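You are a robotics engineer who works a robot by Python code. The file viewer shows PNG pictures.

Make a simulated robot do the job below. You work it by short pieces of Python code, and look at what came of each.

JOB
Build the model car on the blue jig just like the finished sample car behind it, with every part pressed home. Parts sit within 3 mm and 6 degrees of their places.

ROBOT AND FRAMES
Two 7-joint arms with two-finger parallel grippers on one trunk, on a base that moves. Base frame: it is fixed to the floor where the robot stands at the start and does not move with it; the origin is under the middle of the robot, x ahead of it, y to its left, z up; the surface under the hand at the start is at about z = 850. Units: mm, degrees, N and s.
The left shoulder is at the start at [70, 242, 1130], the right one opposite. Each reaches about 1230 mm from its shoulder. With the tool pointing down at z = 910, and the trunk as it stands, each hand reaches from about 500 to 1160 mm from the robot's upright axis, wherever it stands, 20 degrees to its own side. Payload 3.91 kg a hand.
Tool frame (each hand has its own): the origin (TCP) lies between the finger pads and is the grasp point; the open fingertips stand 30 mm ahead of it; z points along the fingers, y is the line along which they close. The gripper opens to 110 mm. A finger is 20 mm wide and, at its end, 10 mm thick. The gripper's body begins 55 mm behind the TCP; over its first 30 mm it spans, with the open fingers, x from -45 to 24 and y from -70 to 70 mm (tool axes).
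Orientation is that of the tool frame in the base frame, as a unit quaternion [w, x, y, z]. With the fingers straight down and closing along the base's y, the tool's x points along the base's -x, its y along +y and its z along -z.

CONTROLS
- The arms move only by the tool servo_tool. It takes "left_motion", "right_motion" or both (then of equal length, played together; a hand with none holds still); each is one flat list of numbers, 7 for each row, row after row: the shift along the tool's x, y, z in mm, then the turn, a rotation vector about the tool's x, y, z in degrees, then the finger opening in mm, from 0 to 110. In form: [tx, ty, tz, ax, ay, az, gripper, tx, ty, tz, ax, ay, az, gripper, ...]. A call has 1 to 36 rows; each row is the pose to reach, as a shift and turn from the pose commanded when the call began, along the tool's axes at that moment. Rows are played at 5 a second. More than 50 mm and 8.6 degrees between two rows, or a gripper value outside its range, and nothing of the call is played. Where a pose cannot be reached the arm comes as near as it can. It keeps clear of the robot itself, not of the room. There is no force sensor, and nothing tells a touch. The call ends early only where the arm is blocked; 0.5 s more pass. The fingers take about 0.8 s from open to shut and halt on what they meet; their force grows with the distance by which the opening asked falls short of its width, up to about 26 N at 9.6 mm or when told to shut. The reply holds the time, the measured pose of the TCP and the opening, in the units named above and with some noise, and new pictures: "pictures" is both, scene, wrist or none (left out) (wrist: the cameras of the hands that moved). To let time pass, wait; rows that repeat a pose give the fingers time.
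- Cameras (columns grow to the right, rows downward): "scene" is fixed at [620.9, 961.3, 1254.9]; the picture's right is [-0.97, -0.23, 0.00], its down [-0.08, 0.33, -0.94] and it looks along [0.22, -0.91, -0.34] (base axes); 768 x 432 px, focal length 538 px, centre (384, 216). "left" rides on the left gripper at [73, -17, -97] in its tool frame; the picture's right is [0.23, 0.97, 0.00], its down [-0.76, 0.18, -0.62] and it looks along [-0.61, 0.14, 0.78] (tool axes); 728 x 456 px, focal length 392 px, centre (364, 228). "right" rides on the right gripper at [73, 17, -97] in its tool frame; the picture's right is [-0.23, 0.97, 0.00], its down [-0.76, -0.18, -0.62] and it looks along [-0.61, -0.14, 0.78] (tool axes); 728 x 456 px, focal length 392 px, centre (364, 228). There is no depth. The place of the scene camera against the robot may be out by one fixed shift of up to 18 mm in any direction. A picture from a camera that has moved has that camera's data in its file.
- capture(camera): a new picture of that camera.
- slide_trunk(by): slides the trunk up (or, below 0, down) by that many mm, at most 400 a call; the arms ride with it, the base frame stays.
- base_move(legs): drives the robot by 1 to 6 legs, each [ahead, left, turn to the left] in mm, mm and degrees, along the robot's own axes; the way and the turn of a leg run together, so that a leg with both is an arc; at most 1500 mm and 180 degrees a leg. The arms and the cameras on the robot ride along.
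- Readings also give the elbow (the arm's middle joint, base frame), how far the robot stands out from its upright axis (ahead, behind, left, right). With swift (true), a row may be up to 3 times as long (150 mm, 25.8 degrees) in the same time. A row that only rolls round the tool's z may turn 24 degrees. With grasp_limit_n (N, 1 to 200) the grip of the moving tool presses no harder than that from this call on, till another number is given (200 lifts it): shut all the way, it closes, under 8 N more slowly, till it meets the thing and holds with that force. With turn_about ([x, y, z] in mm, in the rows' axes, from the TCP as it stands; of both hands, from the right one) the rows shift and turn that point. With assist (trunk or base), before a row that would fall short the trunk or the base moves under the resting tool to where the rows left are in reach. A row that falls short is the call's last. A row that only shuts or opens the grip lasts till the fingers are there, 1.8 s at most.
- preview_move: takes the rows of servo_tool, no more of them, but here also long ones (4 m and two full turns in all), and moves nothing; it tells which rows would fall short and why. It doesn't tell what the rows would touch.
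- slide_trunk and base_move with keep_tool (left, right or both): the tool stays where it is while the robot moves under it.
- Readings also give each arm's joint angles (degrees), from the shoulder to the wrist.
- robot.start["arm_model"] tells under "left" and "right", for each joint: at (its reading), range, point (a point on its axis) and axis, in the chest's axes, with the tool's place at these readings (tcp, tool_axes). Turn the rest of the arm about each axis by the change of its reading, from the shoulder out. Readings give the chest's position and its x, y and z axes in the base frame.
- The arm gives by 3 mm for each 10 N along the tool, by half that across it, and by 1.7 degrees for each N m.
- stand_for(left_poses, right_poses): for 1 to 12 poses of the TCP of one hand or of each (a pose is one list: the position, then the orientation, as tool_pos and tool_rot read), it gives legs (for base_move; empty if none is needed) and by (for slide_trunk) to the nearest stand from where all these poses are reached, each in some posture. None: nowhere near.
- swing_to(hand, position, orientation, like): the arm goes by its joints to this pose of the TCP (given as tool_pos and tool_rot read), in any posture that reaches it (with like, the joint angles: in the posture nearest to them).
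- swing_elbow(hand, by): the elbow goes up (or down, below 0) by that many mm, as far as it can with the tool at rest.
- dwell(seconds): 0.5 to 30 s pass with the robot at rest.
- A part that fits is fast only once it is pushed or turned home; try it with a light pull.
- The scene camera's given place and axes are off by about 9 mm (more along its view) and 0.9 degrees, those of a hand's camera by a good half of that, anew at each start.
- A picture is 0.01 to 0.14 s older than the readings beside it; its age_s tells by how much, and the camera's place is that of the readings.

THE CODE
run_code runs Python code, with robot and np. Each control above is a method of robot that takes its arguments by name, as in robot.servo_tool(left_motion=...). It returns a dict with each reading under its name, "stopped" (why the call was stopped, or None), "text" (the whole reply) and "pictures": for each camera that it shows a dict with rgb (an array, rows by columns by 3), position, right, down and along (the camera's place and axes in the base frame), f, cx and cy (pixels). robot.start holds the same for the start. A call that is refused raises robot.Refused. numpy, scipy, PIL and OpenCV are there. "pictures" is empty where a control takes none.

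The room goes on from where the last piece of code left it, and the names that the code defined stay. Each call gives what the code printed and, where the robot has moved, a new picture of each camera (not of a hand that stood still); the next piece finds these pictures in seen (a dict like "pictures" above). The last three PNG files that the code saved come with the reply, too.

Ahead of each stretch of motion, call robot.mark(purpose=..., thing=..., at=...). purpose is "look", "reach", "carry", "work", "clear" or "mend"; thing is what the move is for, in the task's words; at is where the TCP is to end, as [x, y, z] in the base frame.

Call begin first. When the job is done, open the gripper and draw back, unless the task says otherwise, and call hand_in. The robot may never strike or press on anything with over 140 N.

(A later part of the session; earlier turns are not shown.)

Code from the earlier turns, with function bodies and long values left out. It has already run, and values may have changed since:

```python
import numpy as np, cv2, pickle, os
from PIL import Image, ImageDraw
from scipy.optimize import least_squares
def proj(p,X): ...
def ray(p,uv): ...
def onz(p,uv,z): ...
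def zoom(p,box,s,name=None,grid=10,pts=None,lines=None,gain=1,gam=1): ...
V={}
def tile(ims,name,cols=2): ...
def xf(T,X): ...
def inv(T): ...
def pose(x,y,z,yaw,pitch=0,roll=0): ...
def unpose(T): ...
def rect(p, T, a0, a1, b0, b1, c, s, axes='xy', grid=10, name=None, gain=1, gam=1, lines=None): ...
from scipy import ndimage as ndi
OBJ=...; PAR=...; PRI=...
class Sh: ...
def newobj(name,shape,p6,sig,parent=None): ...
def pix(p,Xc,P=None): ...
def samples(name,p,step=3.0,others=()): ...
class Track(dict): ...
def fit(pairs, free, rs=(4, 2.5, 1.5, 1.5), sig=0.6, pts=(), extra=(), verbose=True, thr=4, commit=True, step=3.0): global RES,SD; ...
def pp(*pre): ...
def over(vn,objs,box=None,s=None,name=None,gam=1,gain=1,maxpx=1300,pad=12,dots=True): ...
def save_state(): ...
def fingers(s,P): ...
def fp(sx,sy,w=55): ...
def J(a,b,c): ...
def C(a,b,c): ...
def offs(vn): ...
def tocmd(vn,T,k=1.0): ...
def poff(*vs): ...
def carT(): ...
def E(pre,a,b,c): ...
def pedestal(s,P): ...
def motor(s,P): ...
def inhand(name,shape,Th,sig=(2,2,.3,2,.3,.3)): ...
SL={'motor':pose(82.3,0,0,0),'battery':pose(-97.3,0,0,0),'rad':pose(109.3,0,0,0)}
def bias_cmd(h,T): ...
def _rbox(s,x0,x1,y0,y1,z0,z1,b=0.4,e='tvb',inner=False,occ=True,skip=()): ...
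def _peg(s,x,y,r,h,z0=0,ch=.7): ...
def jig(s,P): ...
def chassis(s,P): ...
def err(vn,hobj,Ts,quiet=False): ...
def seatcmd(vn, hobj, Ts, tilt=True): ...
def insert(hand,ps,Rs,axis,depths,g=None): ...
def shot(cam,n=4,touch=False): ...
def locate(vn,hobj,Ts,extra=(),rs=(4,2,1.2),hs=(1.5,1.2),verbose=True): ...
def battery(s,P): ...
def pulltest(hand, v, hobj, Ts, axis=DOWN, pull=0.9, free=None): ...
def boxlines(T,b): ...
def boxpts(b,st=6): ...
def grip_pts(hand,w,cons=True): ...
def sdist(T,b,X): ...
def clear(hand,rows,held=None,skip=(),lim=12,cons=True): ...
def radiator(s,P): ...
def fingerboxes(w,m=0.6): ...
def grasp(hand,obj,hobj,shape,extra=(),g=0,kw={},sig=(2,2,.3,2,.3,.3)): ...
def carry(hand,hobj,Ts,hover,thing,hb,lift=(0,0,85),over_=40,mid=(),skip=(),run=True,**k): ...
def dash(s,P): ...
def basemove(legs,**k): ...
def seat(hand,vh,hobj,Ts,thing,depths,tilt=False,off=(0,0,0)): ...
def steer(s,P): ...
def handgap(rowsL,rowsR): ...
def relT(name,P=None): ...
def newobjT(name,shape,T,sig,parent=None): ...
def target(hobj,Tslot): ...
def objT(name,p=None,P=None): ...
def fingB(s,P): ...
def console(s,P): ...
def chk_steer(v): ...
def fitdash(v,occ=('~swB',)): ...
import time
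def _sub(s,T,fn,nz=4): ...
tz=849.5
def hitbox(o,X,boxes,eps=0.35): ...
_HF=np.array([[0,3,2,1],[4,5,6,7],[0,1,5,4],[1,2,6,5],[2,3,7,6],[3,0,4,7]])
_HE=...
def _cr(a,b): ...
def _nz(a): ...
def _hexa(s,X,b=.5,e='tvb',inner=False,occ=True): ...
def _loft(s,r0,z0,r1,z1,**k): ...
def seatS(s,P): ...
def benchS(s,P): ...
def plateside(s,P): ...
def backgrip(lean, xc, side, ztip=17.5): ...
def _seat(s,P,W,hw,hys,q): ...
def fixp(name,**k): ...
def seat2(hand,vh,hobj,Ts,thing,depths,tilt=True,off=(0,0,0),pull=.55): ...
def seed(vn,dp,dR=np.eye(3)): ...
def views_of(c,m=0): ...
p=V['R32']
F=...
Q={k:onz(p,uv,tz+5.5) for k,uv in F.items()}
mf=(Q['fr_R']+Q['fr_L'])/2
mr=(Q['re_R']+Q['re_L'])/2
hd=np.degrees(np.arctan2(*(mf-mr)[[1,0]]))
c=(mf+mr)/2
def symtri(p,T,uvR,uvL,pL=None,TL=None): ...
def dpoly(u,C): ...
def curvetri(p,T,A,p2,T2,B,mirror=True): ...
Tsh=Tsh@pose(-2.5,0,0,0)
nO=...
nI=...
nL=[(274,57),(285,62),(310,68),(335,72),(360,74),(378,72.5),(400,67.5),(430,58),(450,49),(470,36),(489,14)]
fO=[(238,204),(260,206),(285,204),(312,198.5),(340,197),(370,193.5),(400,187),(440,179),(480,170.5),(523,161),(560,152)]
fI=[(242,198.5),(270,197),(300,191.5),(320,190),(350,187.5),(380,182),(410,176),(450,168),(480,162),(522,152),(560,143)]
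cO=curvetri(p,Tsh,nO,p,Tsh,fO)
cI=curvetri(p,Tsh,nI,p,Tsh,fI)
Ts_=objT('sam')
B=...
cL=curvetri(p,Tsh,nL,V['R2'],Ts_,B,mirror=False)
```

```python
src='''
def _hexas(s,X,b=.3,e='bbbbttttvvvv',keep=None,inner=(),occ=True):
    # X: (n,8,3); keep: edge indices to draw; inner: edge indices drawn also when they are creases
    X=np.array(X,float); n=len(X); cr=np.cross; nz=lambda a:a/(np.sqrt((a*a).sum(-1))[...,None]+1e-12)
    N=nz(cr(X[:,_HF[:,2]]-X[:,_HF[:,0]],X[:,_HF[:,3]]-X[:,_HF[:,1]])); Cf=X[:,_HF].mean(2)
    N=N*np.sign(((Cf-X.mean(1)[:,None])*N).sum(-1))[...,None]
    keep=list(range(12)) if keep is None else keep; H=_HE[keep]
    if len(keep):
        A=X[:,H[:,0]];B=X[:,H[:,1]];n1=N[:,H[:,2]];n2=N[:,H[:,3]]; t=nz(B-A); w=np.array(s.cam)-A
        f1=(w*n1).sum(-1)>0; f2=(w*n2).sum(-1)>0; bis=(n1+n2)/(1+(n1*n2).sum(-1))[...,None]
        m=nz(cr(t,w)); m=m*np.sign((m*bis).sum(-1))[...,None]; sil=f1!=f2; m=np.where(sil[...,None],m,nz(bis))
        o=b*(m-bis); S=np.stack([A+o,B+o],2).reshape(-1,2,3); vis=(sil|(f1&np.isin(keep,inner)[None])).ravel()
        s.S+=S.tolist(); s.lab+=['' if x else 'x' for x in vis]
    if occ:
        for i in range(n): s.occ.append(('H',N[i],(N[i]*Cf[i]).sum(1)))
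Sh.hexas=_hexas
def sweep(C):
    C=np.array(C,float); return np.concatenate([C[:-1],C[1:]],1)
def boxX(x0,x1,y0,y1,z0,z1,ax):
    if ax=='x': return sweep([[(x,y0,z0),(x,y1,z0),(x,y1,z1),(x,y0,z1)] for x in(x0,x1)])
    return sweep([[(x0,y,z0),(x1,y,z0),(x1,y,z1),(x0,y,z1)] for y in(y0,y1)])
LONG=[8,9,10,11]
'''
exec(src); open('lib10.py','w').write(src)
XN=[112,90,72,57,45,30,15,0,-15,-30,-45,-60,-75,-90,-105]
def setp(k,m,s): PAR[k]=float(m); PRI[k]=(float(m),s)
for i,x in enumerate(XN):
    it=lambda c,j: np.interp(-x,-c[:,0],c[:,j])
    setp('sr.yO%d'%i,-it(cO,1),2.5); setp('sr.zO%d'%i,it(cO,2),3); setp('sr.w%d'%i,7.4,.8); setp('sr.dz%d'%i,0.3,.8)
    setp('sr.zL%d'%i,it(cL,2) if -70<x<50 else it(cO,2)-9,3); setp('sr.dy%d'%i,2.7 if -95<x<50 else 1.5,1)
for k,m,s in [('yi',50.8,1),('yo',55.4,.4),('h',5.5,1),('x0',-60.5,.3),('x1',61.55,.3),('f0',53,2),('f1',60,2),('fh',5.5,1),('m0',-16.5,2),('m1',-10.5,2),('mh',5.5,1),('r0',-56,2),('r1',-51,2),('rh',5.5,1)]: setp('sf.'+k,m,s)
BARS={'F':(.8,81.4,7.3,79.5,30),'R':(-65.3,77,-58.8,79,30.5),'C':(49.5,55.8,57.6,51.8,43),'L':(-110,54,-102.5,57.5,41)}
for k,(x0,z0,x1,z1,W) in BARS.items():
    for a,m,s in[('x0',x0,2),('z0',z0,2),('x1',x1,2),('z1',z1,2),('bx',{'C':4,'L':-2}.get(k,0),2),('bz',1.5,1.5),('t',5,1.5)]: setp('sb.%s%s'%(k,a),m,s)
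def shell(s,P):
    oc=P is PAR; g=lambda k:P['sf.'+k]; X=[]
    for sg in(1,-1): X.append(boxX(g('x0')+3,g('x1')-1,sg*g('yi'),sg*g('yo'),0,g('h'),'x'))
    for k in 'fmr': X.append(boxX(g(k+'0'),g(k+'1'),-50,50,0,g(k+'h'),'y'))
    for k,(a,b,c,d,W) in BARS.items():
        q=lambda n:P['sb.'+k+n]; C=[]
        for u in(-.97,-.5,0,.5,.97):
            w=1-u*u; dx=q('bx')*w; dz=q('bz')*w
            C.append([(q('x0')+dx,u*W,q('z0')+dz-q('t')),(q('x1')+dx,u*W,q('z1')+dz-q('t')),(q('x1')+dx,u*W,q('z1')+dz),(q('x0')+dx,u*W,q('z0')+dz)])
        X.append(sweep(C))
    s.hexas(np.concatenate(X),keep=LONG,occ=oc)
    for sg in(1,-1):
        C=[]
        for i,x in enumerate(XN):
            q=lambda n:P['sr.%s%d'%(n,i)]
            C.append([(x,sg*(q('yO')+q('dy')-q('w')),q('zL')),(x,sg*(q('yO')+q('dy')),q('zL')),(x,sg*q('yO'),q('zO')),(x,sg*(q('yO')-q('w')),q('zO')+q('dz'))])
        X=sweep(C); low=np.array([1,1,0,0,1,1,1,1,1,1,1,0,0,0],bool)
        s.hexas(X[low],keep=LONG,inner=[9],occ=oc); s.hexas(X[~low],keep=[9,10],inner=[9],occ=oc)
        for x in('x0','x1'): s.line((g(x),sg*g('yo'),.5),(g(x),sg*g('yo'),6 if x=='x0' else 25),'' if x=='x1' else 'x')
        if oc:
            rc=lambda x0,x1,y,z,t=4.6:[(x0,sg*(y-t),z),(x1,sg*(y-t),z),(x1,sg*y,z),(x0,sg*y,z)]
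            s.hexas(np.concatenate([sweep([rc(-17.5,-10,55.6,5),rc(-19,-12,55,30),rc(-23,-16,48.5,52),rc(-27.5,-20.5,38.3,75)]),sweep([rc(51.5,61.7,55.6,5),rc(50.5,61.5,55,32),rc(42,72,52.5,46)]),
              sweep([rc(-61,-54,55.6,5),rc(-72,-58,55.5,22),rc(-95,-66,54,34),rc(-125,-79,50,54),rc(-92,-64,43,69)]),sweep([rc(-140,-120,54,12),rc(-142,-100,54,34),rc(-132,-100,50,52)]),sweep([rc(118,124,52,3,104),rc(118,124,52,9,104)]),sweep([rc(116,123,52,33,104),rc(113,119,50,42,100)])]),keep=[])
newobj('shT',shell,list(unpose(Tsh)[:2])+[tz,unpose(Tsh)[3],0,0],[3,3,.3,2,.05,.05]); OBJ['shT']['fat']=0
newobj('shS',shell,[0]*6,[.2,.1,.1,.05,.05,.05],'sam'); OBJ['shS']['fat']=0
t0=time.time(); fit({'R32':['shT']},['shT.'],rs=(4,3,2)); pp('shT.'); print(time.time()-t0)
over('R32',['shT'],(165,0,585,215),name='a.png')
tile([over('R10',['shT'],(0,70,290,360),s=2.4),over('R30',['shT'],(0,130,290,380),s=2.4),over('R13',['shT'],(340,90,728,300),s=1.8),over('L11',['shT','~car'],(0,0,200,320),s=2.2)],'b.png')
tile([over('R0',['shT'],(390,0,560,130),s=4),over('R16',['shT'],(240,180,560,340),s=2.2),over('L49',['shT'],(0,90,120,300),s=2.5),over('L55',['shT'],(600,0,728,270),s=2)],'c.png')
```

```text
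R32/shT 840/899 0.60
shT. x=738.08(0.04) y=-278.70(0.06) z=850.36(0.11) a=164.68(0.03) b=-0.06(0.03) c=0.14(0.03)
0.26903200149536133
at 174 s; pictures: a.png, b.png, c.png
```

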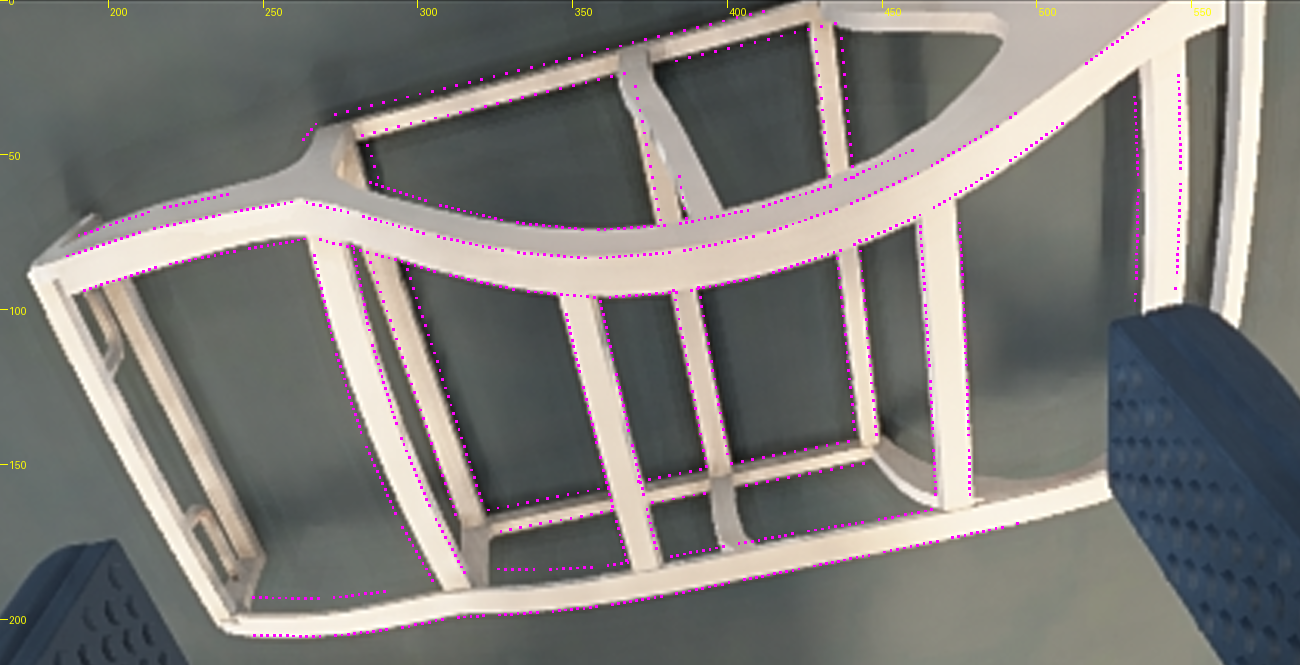

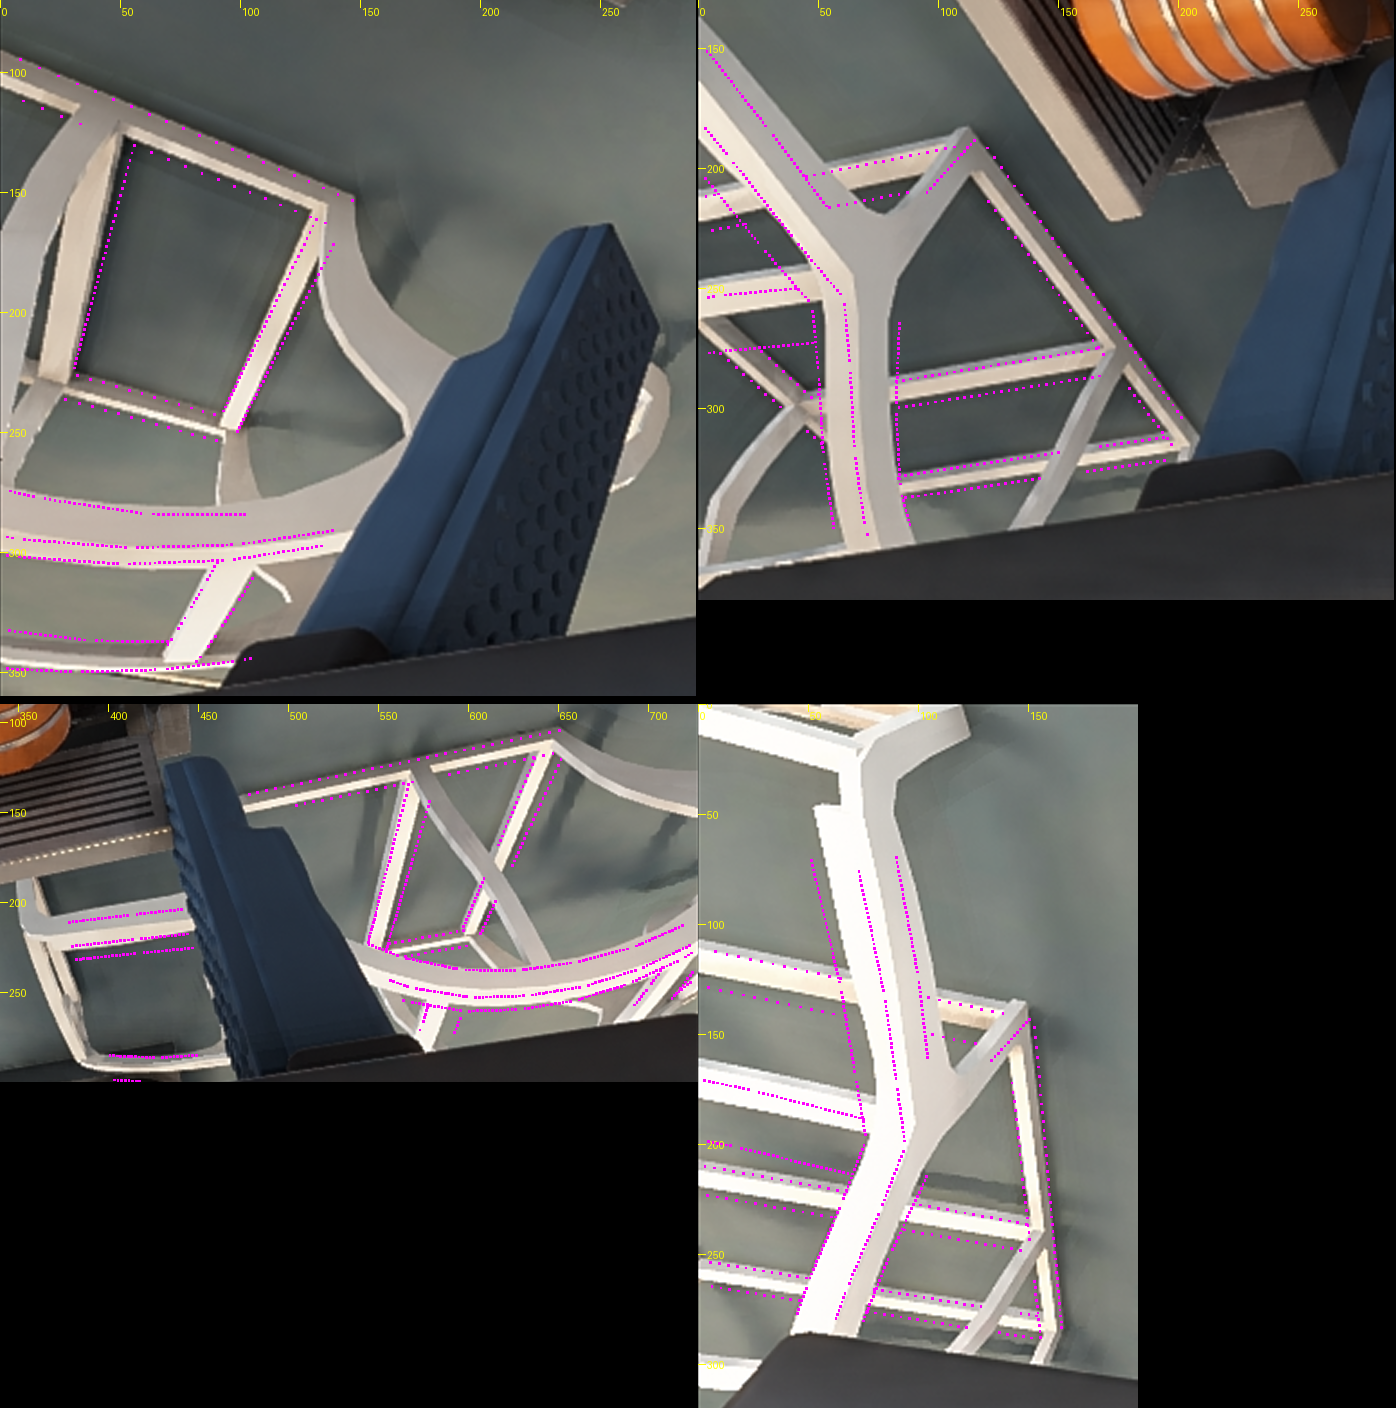

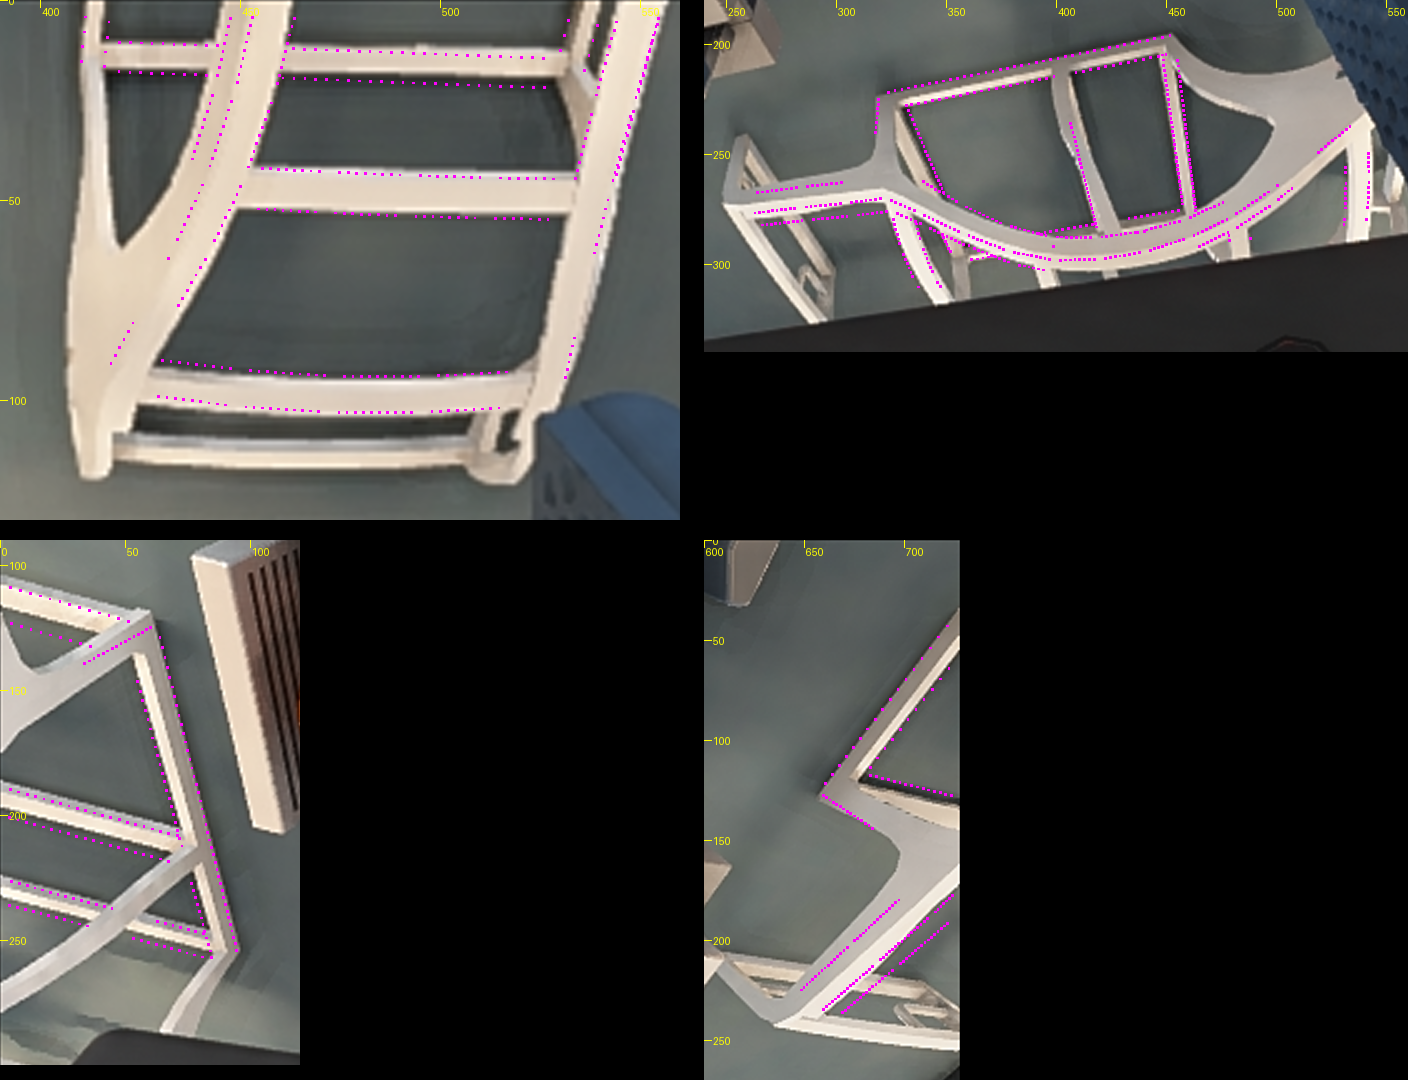

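```python
src='''
def _hexas(s,X,b=.3,keep=None,inner=(),occ=True):
    X=np.array(X,float); n=len(X); cr=np.cross; nz=lambda a:a/(np.sqrt((a*a).sum(-1))[...,None]+1e-12)
    N=nz(cr(X[:,_HF[:,2]]-X[:,_HF[:,0]],X[:,_HF[:,3]]-X[:,_HF[:,1]])); Cf=X[:,_HF].mean(2)
    N=N*np.sign(((Cf-X.mean(1)[:,None])*N).sum(-1))[...,None]
    keep=list(range(12)) if keep is None else keep; H=_HE[keep]
    if len(keep):
        A=X[:,H[:,0]];B=X[:,H[:,1]];n1=N[:,H[:,2]];n2=N[:,H[:,3]]; t=nz(B-A); w=np.array(s.cam)-A
        f1=(w*n1).sum(-1)>0; f2=(w*n2).sum(-1)>0; bis=(n1+n2)/(1+(n1*n2).sum(-1))[...,None]
        m=nz(cr(t,w)); sg=np.sign((m*bis).sum(-1)); m=m*sg[...,None]; sil=f1!=f2; m=np.where(sil[...,None],m,nz(bis))
        o=b*(m-bis); S=np.stack([A+o,B+o],2).reshape(-1,2,3); inn=(f1&np.isin(keep,inner)[None]).ravel()
        s.S+=S.tolist(); s.lab+=[('+' if g>0 else '-') if a else ('' if c else 'x') for a,c,g in zip(sil.ravel(),inn,sg.ravel())]
    if occ:
        for i in range(n): s.occ.append(('H',N[i],(N[i]*Cf[i]).sum(1)))
Sh.hexas=_hexas
if '_samples0' not in globals(): _samples0=samples
LASTPOL=None; POL=True
def samples(name,p,step=3.0,others=()):
    global LASTPOL
    r=_samples0(name,p,step,others); k=OBJ[name].get('pol',0) if POL else 0
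    LASTPOL=(np.array([{'+':1,'-':-1}.get(r[4].lab[i],0) for i in r[0]]),k) if k is not 0 else None
    return r
def find_edges(p,u,n,r,thr=4):
    if len(u)==0: return np.zeros(0),np.zeros(0)
    im=p['rgb'].astype(np.float32)
    o=np.arange(-r-2,r+2.01,.25); t=np.stack([n[:,1],-n[:,0]],1); prof=0
    for k in(-1,0,1):
        q=(u[:,None]+o[None,:,None]*n[:,None]+k*t[:,None]-.5).astype(np.float32)
        prof=prof+cv2.remap(im,q[...,0],q[...,1],cv2.INTER_CUBIC,borderMode=cv2.BORDER_REPLICATE)/3
    prof=np.sqrt(np.maximum(prof,0)+8)*20
    G=ndi.gaussian_filter1d(prof,2.0,axis=1,order=1); g=np.linalg.norm(G,axis=2)*4/1.7
    pk=np.zeros_like(g,bool); pk[:,1:-1]=(g[:,1:-1]>=g[:,:-2])&(g[:,1:-1]>g[:,2:]); pk&=(np.abs(o)<=r)[None]
    if LASTPOL is not None and len(LASTPOL[0])==len(u): pk&=(G@np.array(LASTPOL[1],float))*LASTPOL[0][:,None]<=0
    sc=np.where(pk,g*np.exp(-.5*(o/(r*.7))**2),0); j=np.clip(sc.argmax(1),1,len(o)-2); i=np.arange(len(u))
    a,b,c=g[i,j-1],g[i,j],g[i,j+1]; off=o[j]+.25*.5*(a-c)/np.minimum(a-2*b+c,-1e-6)
    w=np.where((sc.max(1)>0)&(b>thr),np.minimum(b/20,1),0)
    return off,w
'''
import warnings; warnings.filterwarnings('ignore')
exec(src); open('lib11.py','w').write(src)
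OBJ['shT']['pol']=(1,1,1); OBJ['shS']['pol']=(1,1,1)
idx,tt,u,n,s_=samples('shT',V['R32']); pol=LASTPOL[0]; im=V['R32']['rgb'].astype(np.float32).mean(2)
f=lambda q: cv2.remap(im,(q[:,0:1]-.5).astype(np.float32),(q[:,1:2]-.5).astype(np.float32),1)[:,0]
print('outside minus inside',np.mean(((f(u+3*n)-f(u-3*n))*pol)[pol!=0]))
for i,dz in enumerate([-6,-5.5,-4.5,-3.5,-2.5,-1.5,-.5]):
    for k in('zO','zL'): setp('sr.%s%d'%(k,i),PAR['sr.%s%d'%(k,i)]+(dz if k=='zO' or i<4 else 0),3)
for k in('z0','z1'): setp('sb.C'+k,PAR['sb.C'+k]-4,3)
for k,x in(('f0',55),('f1',62),('m0',-15.5),('m1',-9.5)): setp('sf.'+k,x,2)
fixp('shT',z=(tz,.15),b=(0,.02),c=(0,.02),a=(165.7,2))
SV={'R32':['shT'],'R10':['shT'],'R30':['shT','~car','~raC'],'R13':['shT','~car','~raC'],'L11':['shT'],'R0':['shT'],'R16':['shT'],'L49':['shT'],'L55':['shT'],'L16':['shT']}
t0=time.time(); fit(SV,['shT.'],rs=(6,4,3),step=5); pp('shT.')
fit(SV,['shT.','sr.','sf.','sb.','v_R32.','v_R10.','v_R16.','v_R0.'],rs=(6,4,3,2),step=5); pp('shT.','sf.','sb.','v_R32.','v_R10.','v_R16.','v_R0.'); print(time.time()-t0)
def shshow():
    over('R32',['shT'],(165,0,585,215),name='a.png')
    tile([over('R10',['shT'],(0,70,290,360),s=2.4),over('R30',['shT'],(0,130,290,380),s=2.4),over('R13',['shT'],(340,90,728,300),s=1.8),over('L11',['shT','~car'],(0,0,200,320),s=2.2)],'b.png')
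    tile([over('R0',['shT'],(390,0,560,130),s=4),over('R16',['shT'],(240,180,560,340),s=2.2),over('L49',['shT'],(0,90,120,300),s=2.5),over('L55',['shT'],(600,0,728,270),s=2)],'c.png')
shshow()
```

```text
outside minus inside -109.91838078016646
R32/shT 489/540 0.80 | R10/shT 161/221 0.59 | R30/shT 270/290 0.58 | R13/shT 268/304 0.76 | L11/shT 299/321 0.79 | R0/shT 151/159 1.00 | R16/shT 197/228 0.63 | L49/shT 124/124 0.50 | L55/shT 78/85 0.81 | L16/shT 288/315 0.80
shT. x=737.55(0.02) y=-279.16(0.03) z=848.80(0.03) a=165.39(0.02) b=-0.10(0.01) c=0.13(0.02)
R32/shT 541/549 0.12 | R10/shT 199/219 0.13 | R30/shT 274/288 0.15 | R13/shT 289/301 0.57 | L11/shT 301/318 0.19 | R0/shT 153/164 0.15 | R16/shT 219/235 0.14 | L49/shT 129/129 0.15 | L55/shT 85/86 0.15 | L16/shT 290/310 0.38
shT. x=737.71(0.20) y=-279.45(0.09) z=849.02(0.07) a=165.79(0.03) b=0.01(0.02) c=-0.01(0.02)
sf. yi=51.56(0.07) yo=55.48(0.07) h=5.23(0.10) x0=-60.50(0.30) x1=61.65(0.20) f0=55.36(0.23) f1=61.66(0.21) fh=4.85(0.20) m0=-15.41(0.22) m1=-9.14(0.21) mh=4.66(0.12) r0=-55.34(0.22) r1=-50.52(0.21) rh=4.74(0.10)
sb. Fx0=1.37(0.30) Fz0=77.82(0.54) Fx1=7.69(0.31) Fz1=79.81(1.13) Fbx=-0.00(0.26) Fbz=0.78(0.81) Ft=4.93(1.26) Rx0=-65.49(0.27) Rz0=76.31(0.39) Rx1=-58.30(0.28) Rz1=79.40(1.27) Rbx=0.02(0.23) Rbz=1.10(0.59) Rt=4.76(1.20) Cx0=51.21(0.45) Cz0=53.25(1.09) Cx1=59.54(0.36) Cz1=48.61(0.80) Cbx=2.34(0.20) Cbz=1.03(0.32) Ct=5.43(1.09) Lx0=-111.90(0.60) Lz0=54.35(1.65) Lx1=-104.19(0.35) Lz1=57.30(1.26) Lbx=-1.84(0.51) Lbz=1.19(1.30) Lt=5.12(1.20)
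v_R32. x=-0.22(0.23) y=0.33(0.18) z=-0.31(0.21) a=-0.05(0.05) b=0.09(0.06) c=-0.14(0.04)
v_R10. x=-0.50(0.21) y=-0.25(0.24) z=-1.25(0.20) a=-0.20(0.05) b=0.03(0.07) c=0.05(0.06)
v_R16. x=0.40(0.52) y=0.12(0.37) z=-0.55(0.31) a=-0.07(0.09) b=0.06(0.10) c=-0.00(0.09)
v_R0. x=0.26(0.37) y=0.06(0.36) z=-0.86(0.43) a=-0.07(0.07) b=-0.09(0.07) c=-0.06(0.08)
53.44905662536621
at 174 s; pictures: a.png, b.png, c.png
```

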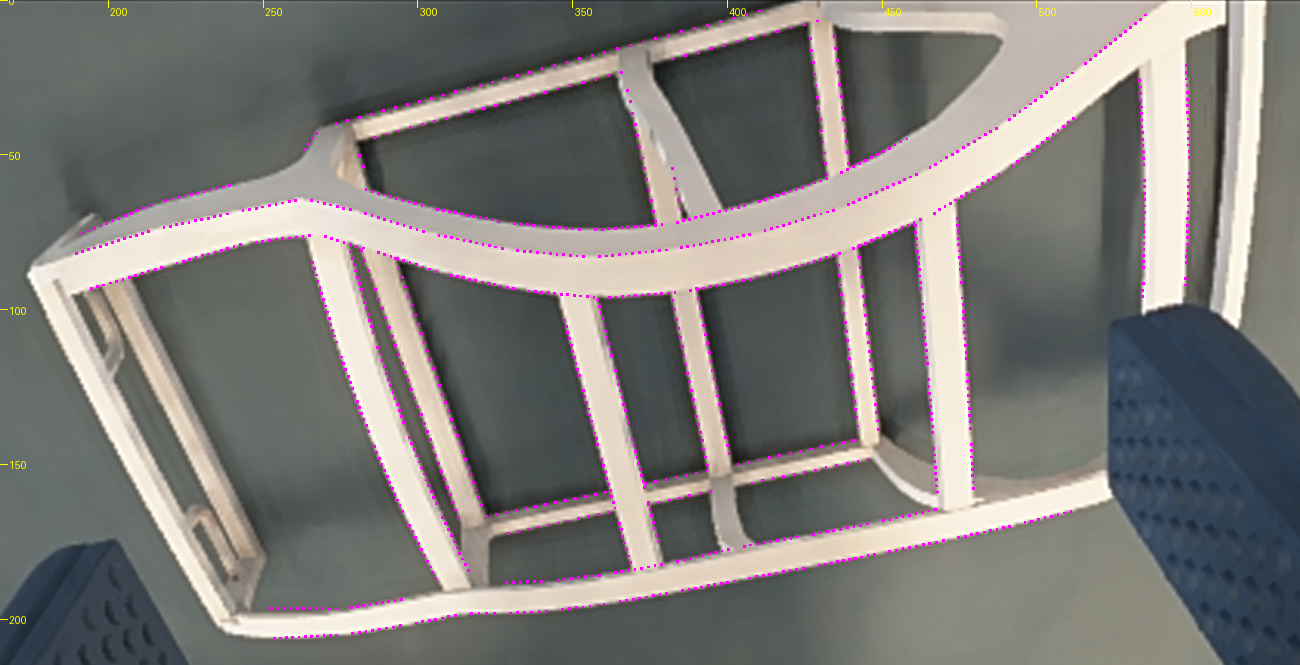

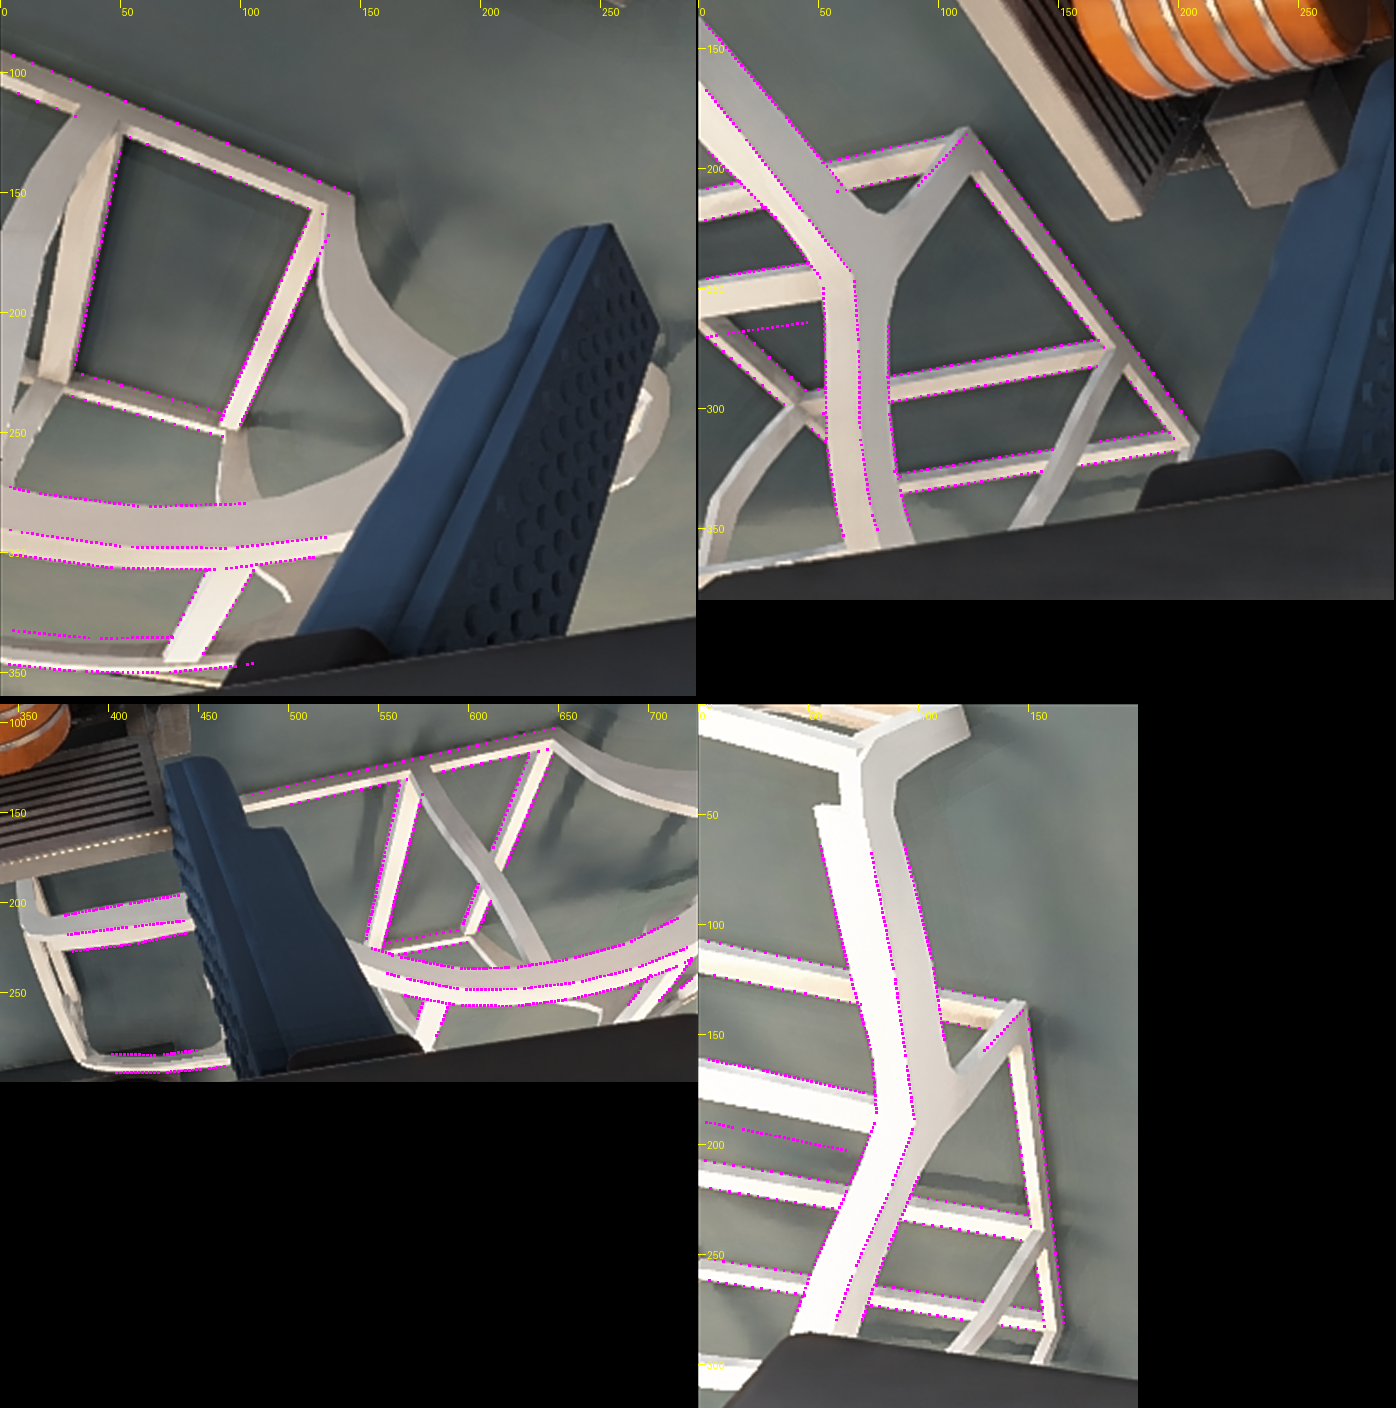

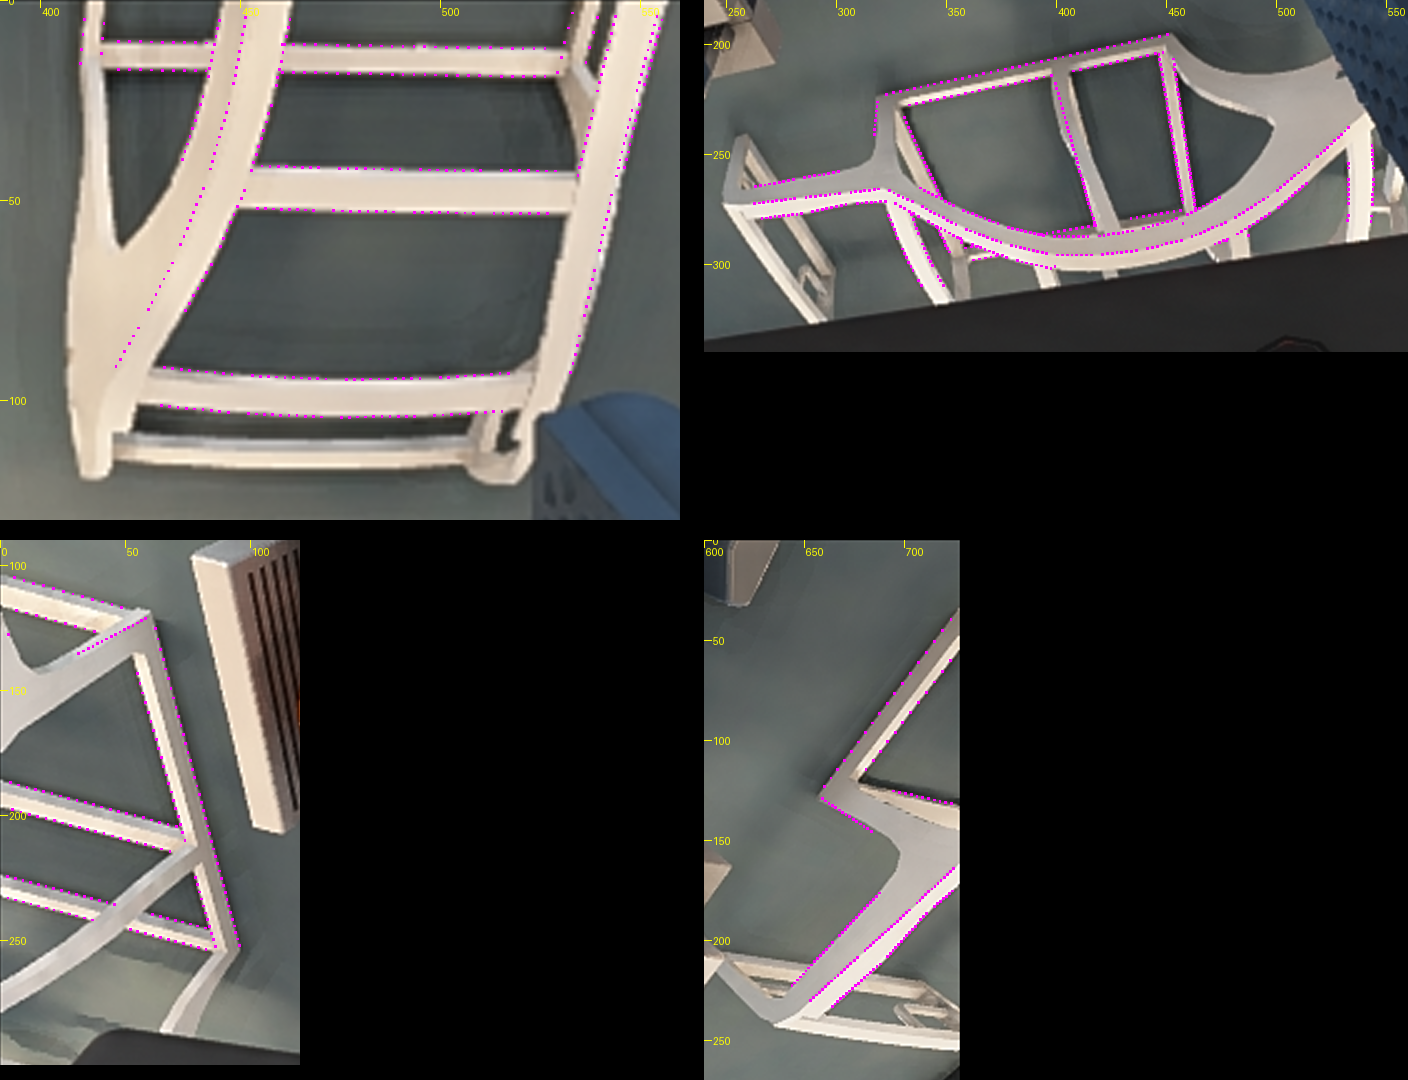

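```python
setp('sb.Cz0',49.3,1.5); setp('sb.Cx0',52.5,2); setp('sb.Ct',4.5,1)
ZB=[7,20,35,50,62,72]; ZA=[7,18,30]
for i,(a,b,y) in enumerate([(-16,-9.3,55.5),(-16.3,-9.6,55.5),(-17.8,-11,54),(-21,-14,49),(-23.3,-16.6,44),(-25,-18.5,39.5)]): setp('sp.a%d'%i,a,2); setp('sp.b%d'%i,b,2); setp('sp.y%d'%i,y,1.5)
for i,(a,b,y) in enumerate([(54,61.5,55.5),(53.5,61,55.5),(52.5,61,54.5)]): setp('sp.c%d'%i,a,2); setp('sp.d%d'%i,b,2); setp('sp.e%d'%i,y,1.5)
setp('sp.t',4,.7)
def shell(s,P):
    oc=P is PAR; g=lambda k:P['sf.'+k]; X=[]
    for sg in(1,-1): X.append(boxX(-53,53,sg*g('yi'),sg*g('yo'),0,g('h'),'x'))
    for k in 'fmr': X.append(boxX(g(k+'0'),g(k+'1'),-50,50,0,g(k+'h'),'y'))
    for k,(a,b,c,d,W) in BARS.items():
        q=lambda n:P['sb.'+k+n]; C=[]
        for u in(-.97,-.5,0,.5,.97):
            w=1-u*u; dx=q('bx')*w; dz=q('bz')*w
            C.append([(q('x0')+dx,u*W,q('z0')+dz-q('t')),(q('x1')+dx,u*W,q('z1')+dz-q('t')),(q('x1')+dx,u*W,q('z1')+dz),(q('x0')+dx,u*W,q('z0')+dz)])
        X.append(sweep(C))
    t=P['sp.t']
    for sg in(1,-1):
        rc=lambda x0,x1,y,z,t=4.2:[(x0,sg*(y-t),z),(x1,sg*(y-t),z),(x1,sg*y,z),(x0,sg*y,z)]
        X.append(sweep([rc(P['sp.a%d'%i],P['sp.b%d'%i],P['sp.y%d'%i],z,t) for i,z in enumerate(ZB)]))
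        X.append(sweep([rc(P['sp.c%d'%i],P['sp.d%d'%i],P['sp.e%d'%i],z,t) for i,z in enumerate(ZA)]))
    s.hexas(np.concatenate(X),keep=LONG,occ=oc)
    for sg in(1,-1):
        C=[]
        for i,x in enumerate(XN):
            q=lambda n:P['sr.%s%d'%(n,i)]
            C.append([(x,sg*(q('yO')+q('dy')-q('w')),q('zL')),(x,sg*(q('yO')+q('dy')),q('zL')),(x,sg*q('yO'),q('zO')),(x,sg*(q('yO')-q('w')),q('zO')+q('dz'))])
        X=sweep(C); low=np.array([1,1,0,0,1,1,1,1,1,1,1,0,0,0],bool)
        s.hexas(X[low],keep=LONG,inner=[9],occ=oc); s.hexas(X[~low],keep=[9,10],inner=[9],occ=oc)
        if oc:
            rc=lambda x0,x1,y,z,t=4.6:[(x0,sg*(y-t),z),(x1,sg*(y-t),z),(x1,sg*y,z),(x0,sg*y,z)]
            s.hexas(np.concatenate([sweep([rc(52,62,55,31),rc(42,72,52.5,46)]),sweep([rc(53,62,55.6,0),rc(53,62,55.6,6.5)]),sweep([rc(-16,-9,55.4,4),rc(-16,-9,55.4,6.5)]),
              sweep([rc(-60,-53,55.6,0),rc(-60,-53,55.6,5),rc(-71,-57,55.5,22),rc(-95,-65,54,34),rc(-125,-78,50,54),rc(-92,-63,43,69)]),sweep([rc(-140,-120,54,12),rc(-142,-100,54,34),rc(-132,-100,50,52)]),sweep([rc(118,124,52,3,104),rc(118,124,52,9,104)]),sweep([rc(116,123,52,33,104),rc(113,119,50,42,100)])]),keep=[])
OBJ['shT']['shape']=shell; OBJ['shS']['shape']=shell
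SV.pop('L16')
fit(SV,['shT.','sr.','sf.','sb.','sp.','v_R32.','v_R10.','v_R16.','v_R0.','v_R13.'],rs=(4,2.5,1.5),step=5); pp('shT.','sf.','sb.','sp.')
MR2=V['R2']['mask']; MR3=V['R3']['mask']; V['R2']['mask']=[]; V['R3']['mask']=[]
fixp('shS',x=(0,3))
fit({'R2':['shS','~srS','~slS','~beS','~daS']},['shS.x'],rs=(5,3,1.5)); pp('shS.')
over('R2',['shS','~srS','~slS','~beS','~daS'],(110,20,640,290),name='a.png'); over('R1',['shS'],(250,20,600,300),name='b.png'); over('R3',['shS'],(220,0,728,210),name='c.png')
```

```text
R32/shT 556/568 0.10 | R10/shT 257/279 0.10 | R30/shT 317/329 0.10 | R13/shT 320/338 0.09 | L11/shT 327/337 0.10 | R0/shT 150/160 0.11 | R16/shT 235/254 0.13 | L49/shT 152/154 0.07 | L55/shT 89/93 0.06
shT. x=737.57(0.23) y=-279.19(0.11) z=849.13(0.07) a=165.72(0.03) b=0.00(0.02) c=-0.01(0.02)
sf. yi=51.65(0.07) yo=55.37(0.07) h=5.49(0.10) x0=-60.50(0.30) x1=61.55(0.30) f0=55.12(0.25) f1=61.50(0.24) fh=4.79(0.20) m0=-15.68(0.25) m1=-9.41(0.24) mh=4.58(0.12) r0=-55.71(0.25) r1=-50.84(0.24) rh=4.59(0.11)
sb. Fx0=1.09(0.32) Fz0=78.06(0.55) Fx1=7.44(0.33) Fz1=80.01(1.13) Fbx=-0.02(0.26) Fbz=0.97(0.82) Ft=4.91(1.26) Rx0=-65.79(0.29) Rz0=76.74(0.41) Rx1=-58.60(0.30) Rz1=79.65(1.27) Rbx=0.05(0.23) Rbz=1.26(0.59) Rt=4.62(1.20) Cx0=52.34(0.33) Cz0=47.79(0.30) Cx1=59.51(0.34) Cz1=48.22(0.61) Cbx=2.45(0.20) Cbz=1.06(0.31) Ct=4.66(0.81) Lx0=-112.31(0.62) Lz0=54.41(1.65) Lx1=-104.33(0.35) Lz1=57.84(1.26) Lbx=-1.86(0.50) Lbz=1.16(1.30) Lt=4.81(1.20)
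sp. a0=-15.61(0.36) b0=-9.20(0.29) y0=55.55(0.33) a1=-15.18(0.30) b1=-8.76(0.27) y1=55.24(0.20) a2=-16.08(0.26) b2=-9.58(0.28) y2=55.32(0.18) a3=-19.36(0.26) b3=-13.42(0.34) y3=51.78(0.24) a4=-22.11(0.28) b4=-16.69(0.40) y4=46.39(0.40) a5=-24.49(0.47) b5=-18.96(0.51) y5=40.99(0.85) c0=54.30(0.56) d0=61.97(0.48) e0=55.18(0.57) c1=53.87(0.48) d1=60.71(0.38) e1=55.45(0.37) c2=52.65(0.52) d2=60.37(0.40) e2=55.40(0.40) t=3.63(0.16)
R2/shS 570/767 0.24
shS. x=-1.72(0.03) y=0.00(0.00) z=0.00(0.00) a=0.00(0.00) b=0.00(0.00) c=0.00(0.00)
at 174 s; pictures: a.png, b.png, c.png
```

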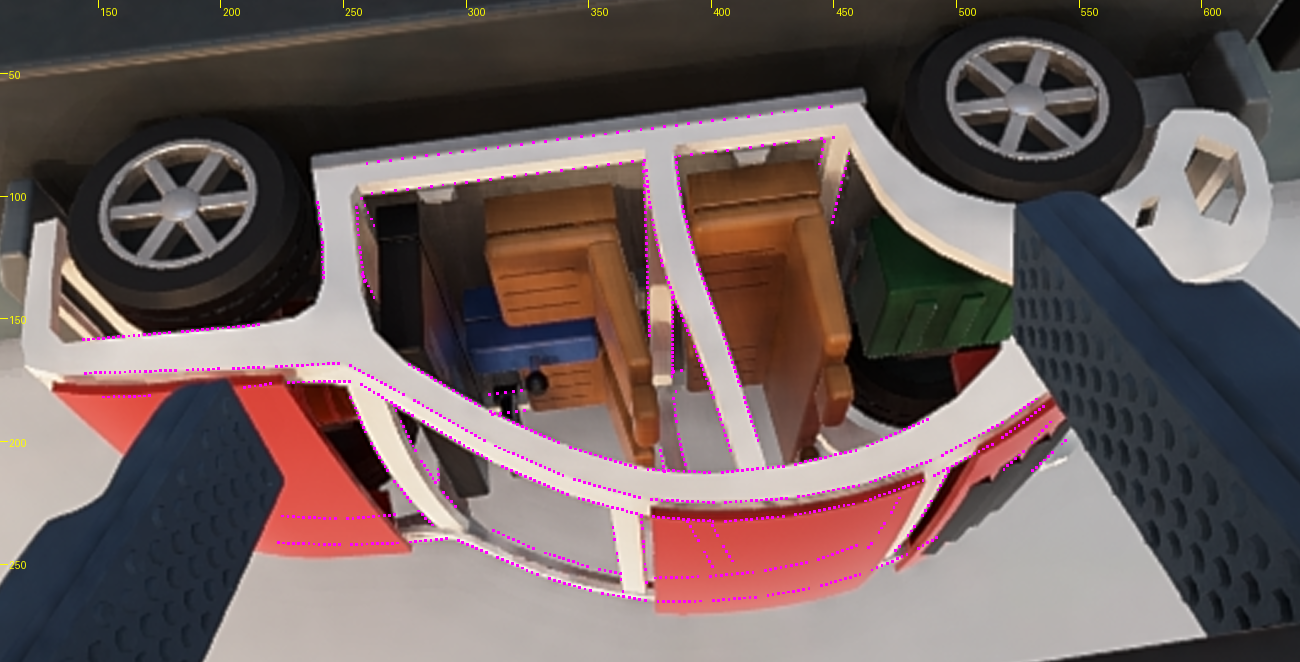

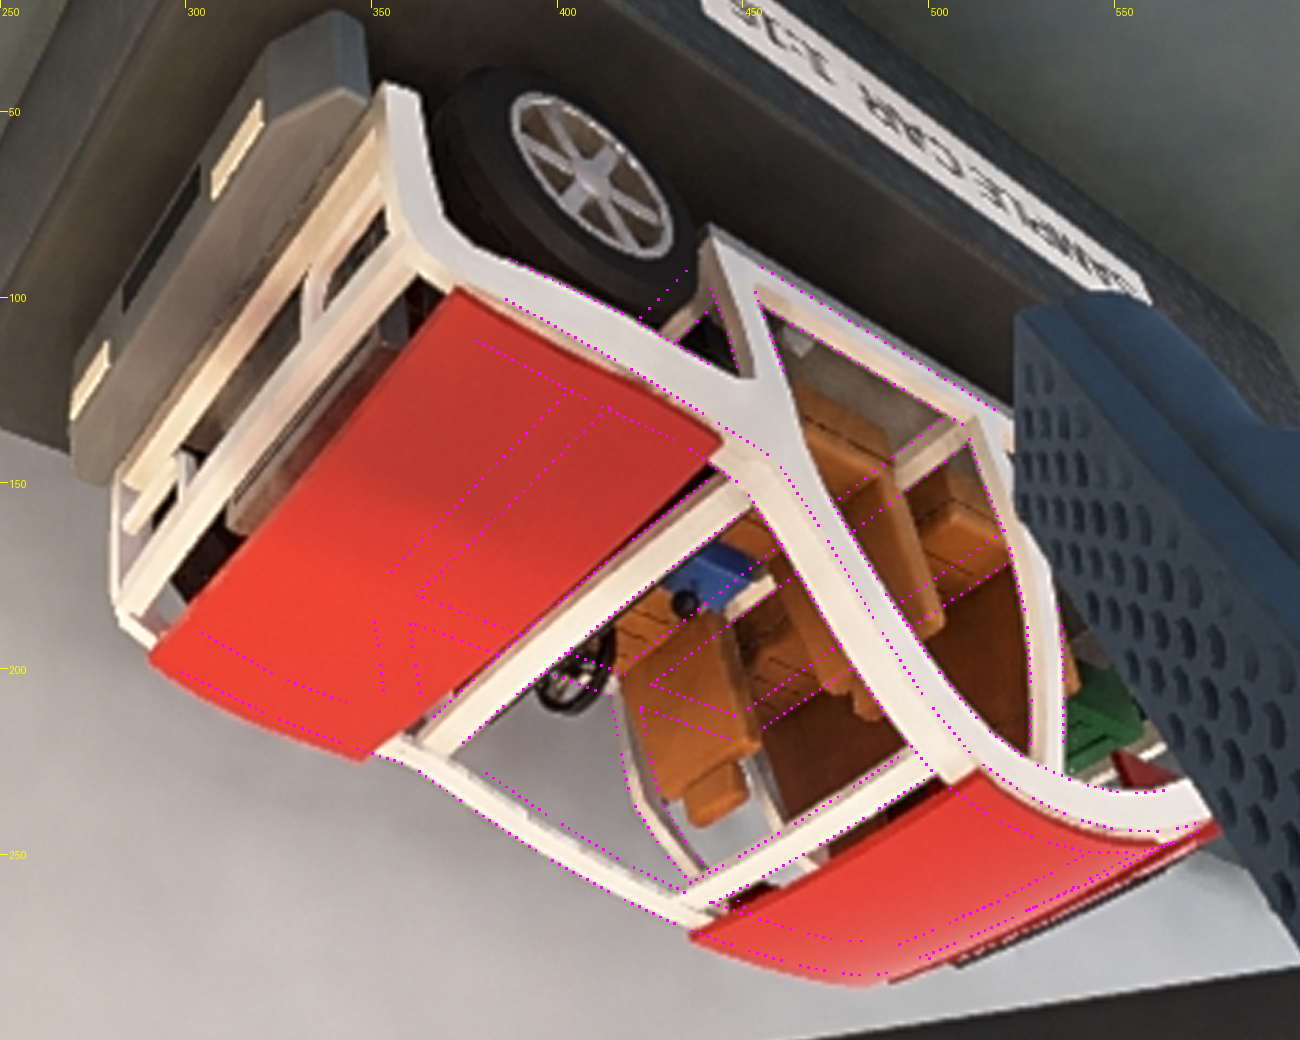

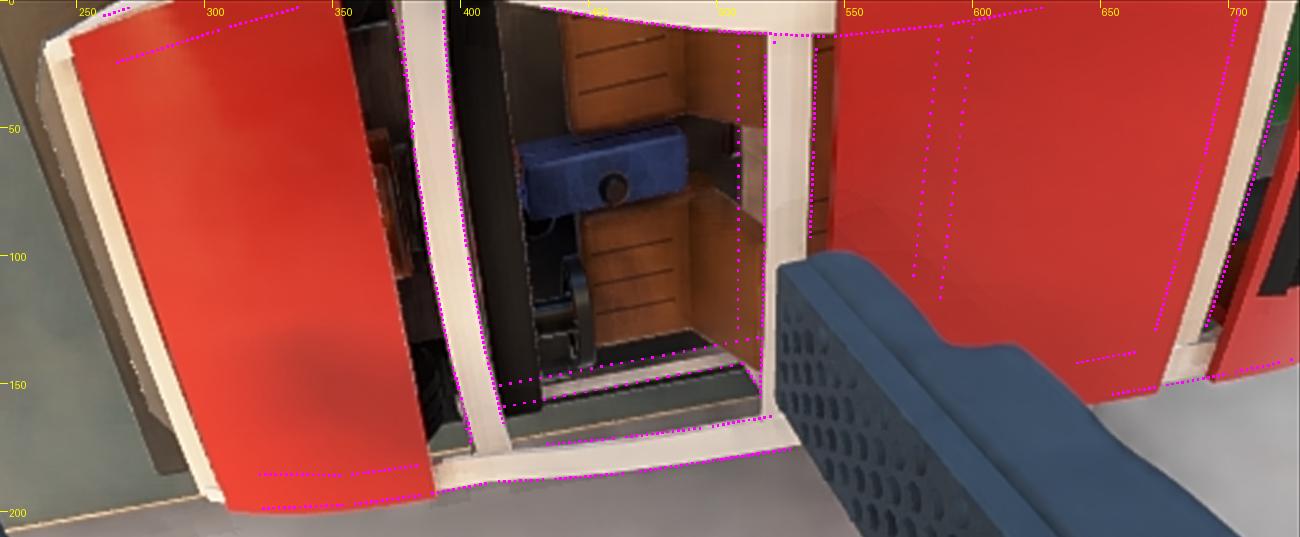

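```python
SL['shell']=pose(-1.72,0,0,0)
tile([zoom(V['L21'],(450,105,710,300),2.7,gam=.8),zoom(V['R25'],(20,70,230,200),3.3,gam=.8),zoom(V['L33'],(620,165,728,275),4.5,gam=.8),zoom(V['L1'],(160,215,345,335),3.8,gam=.8)],'a.png')
tile([zoom(V['L22'],(450,105,728,340),2.5,gam=.8),zoom(V['R24'],(75,40,245,160),4,gam=.8),zoom(V['L19'],(230,0,510,140),2.5,gam=.8),zoom(V['L0'],(395,255,530,345),5,gam=.8)],'b.png')
tile([zoom(V['L33'],(515,55,728,165),3.3,gam=.8),zoom(V['L34'],(550,100,728,215),4,gam=.8),zoom(V['R25'],(0,0,180,100),4,gam=.8),zoom(V['L21'],(490,0,728,95),3,gam=.8)],'c.png')
```

```text
at 174 s; pictures: a.png, b.png, c.png
```

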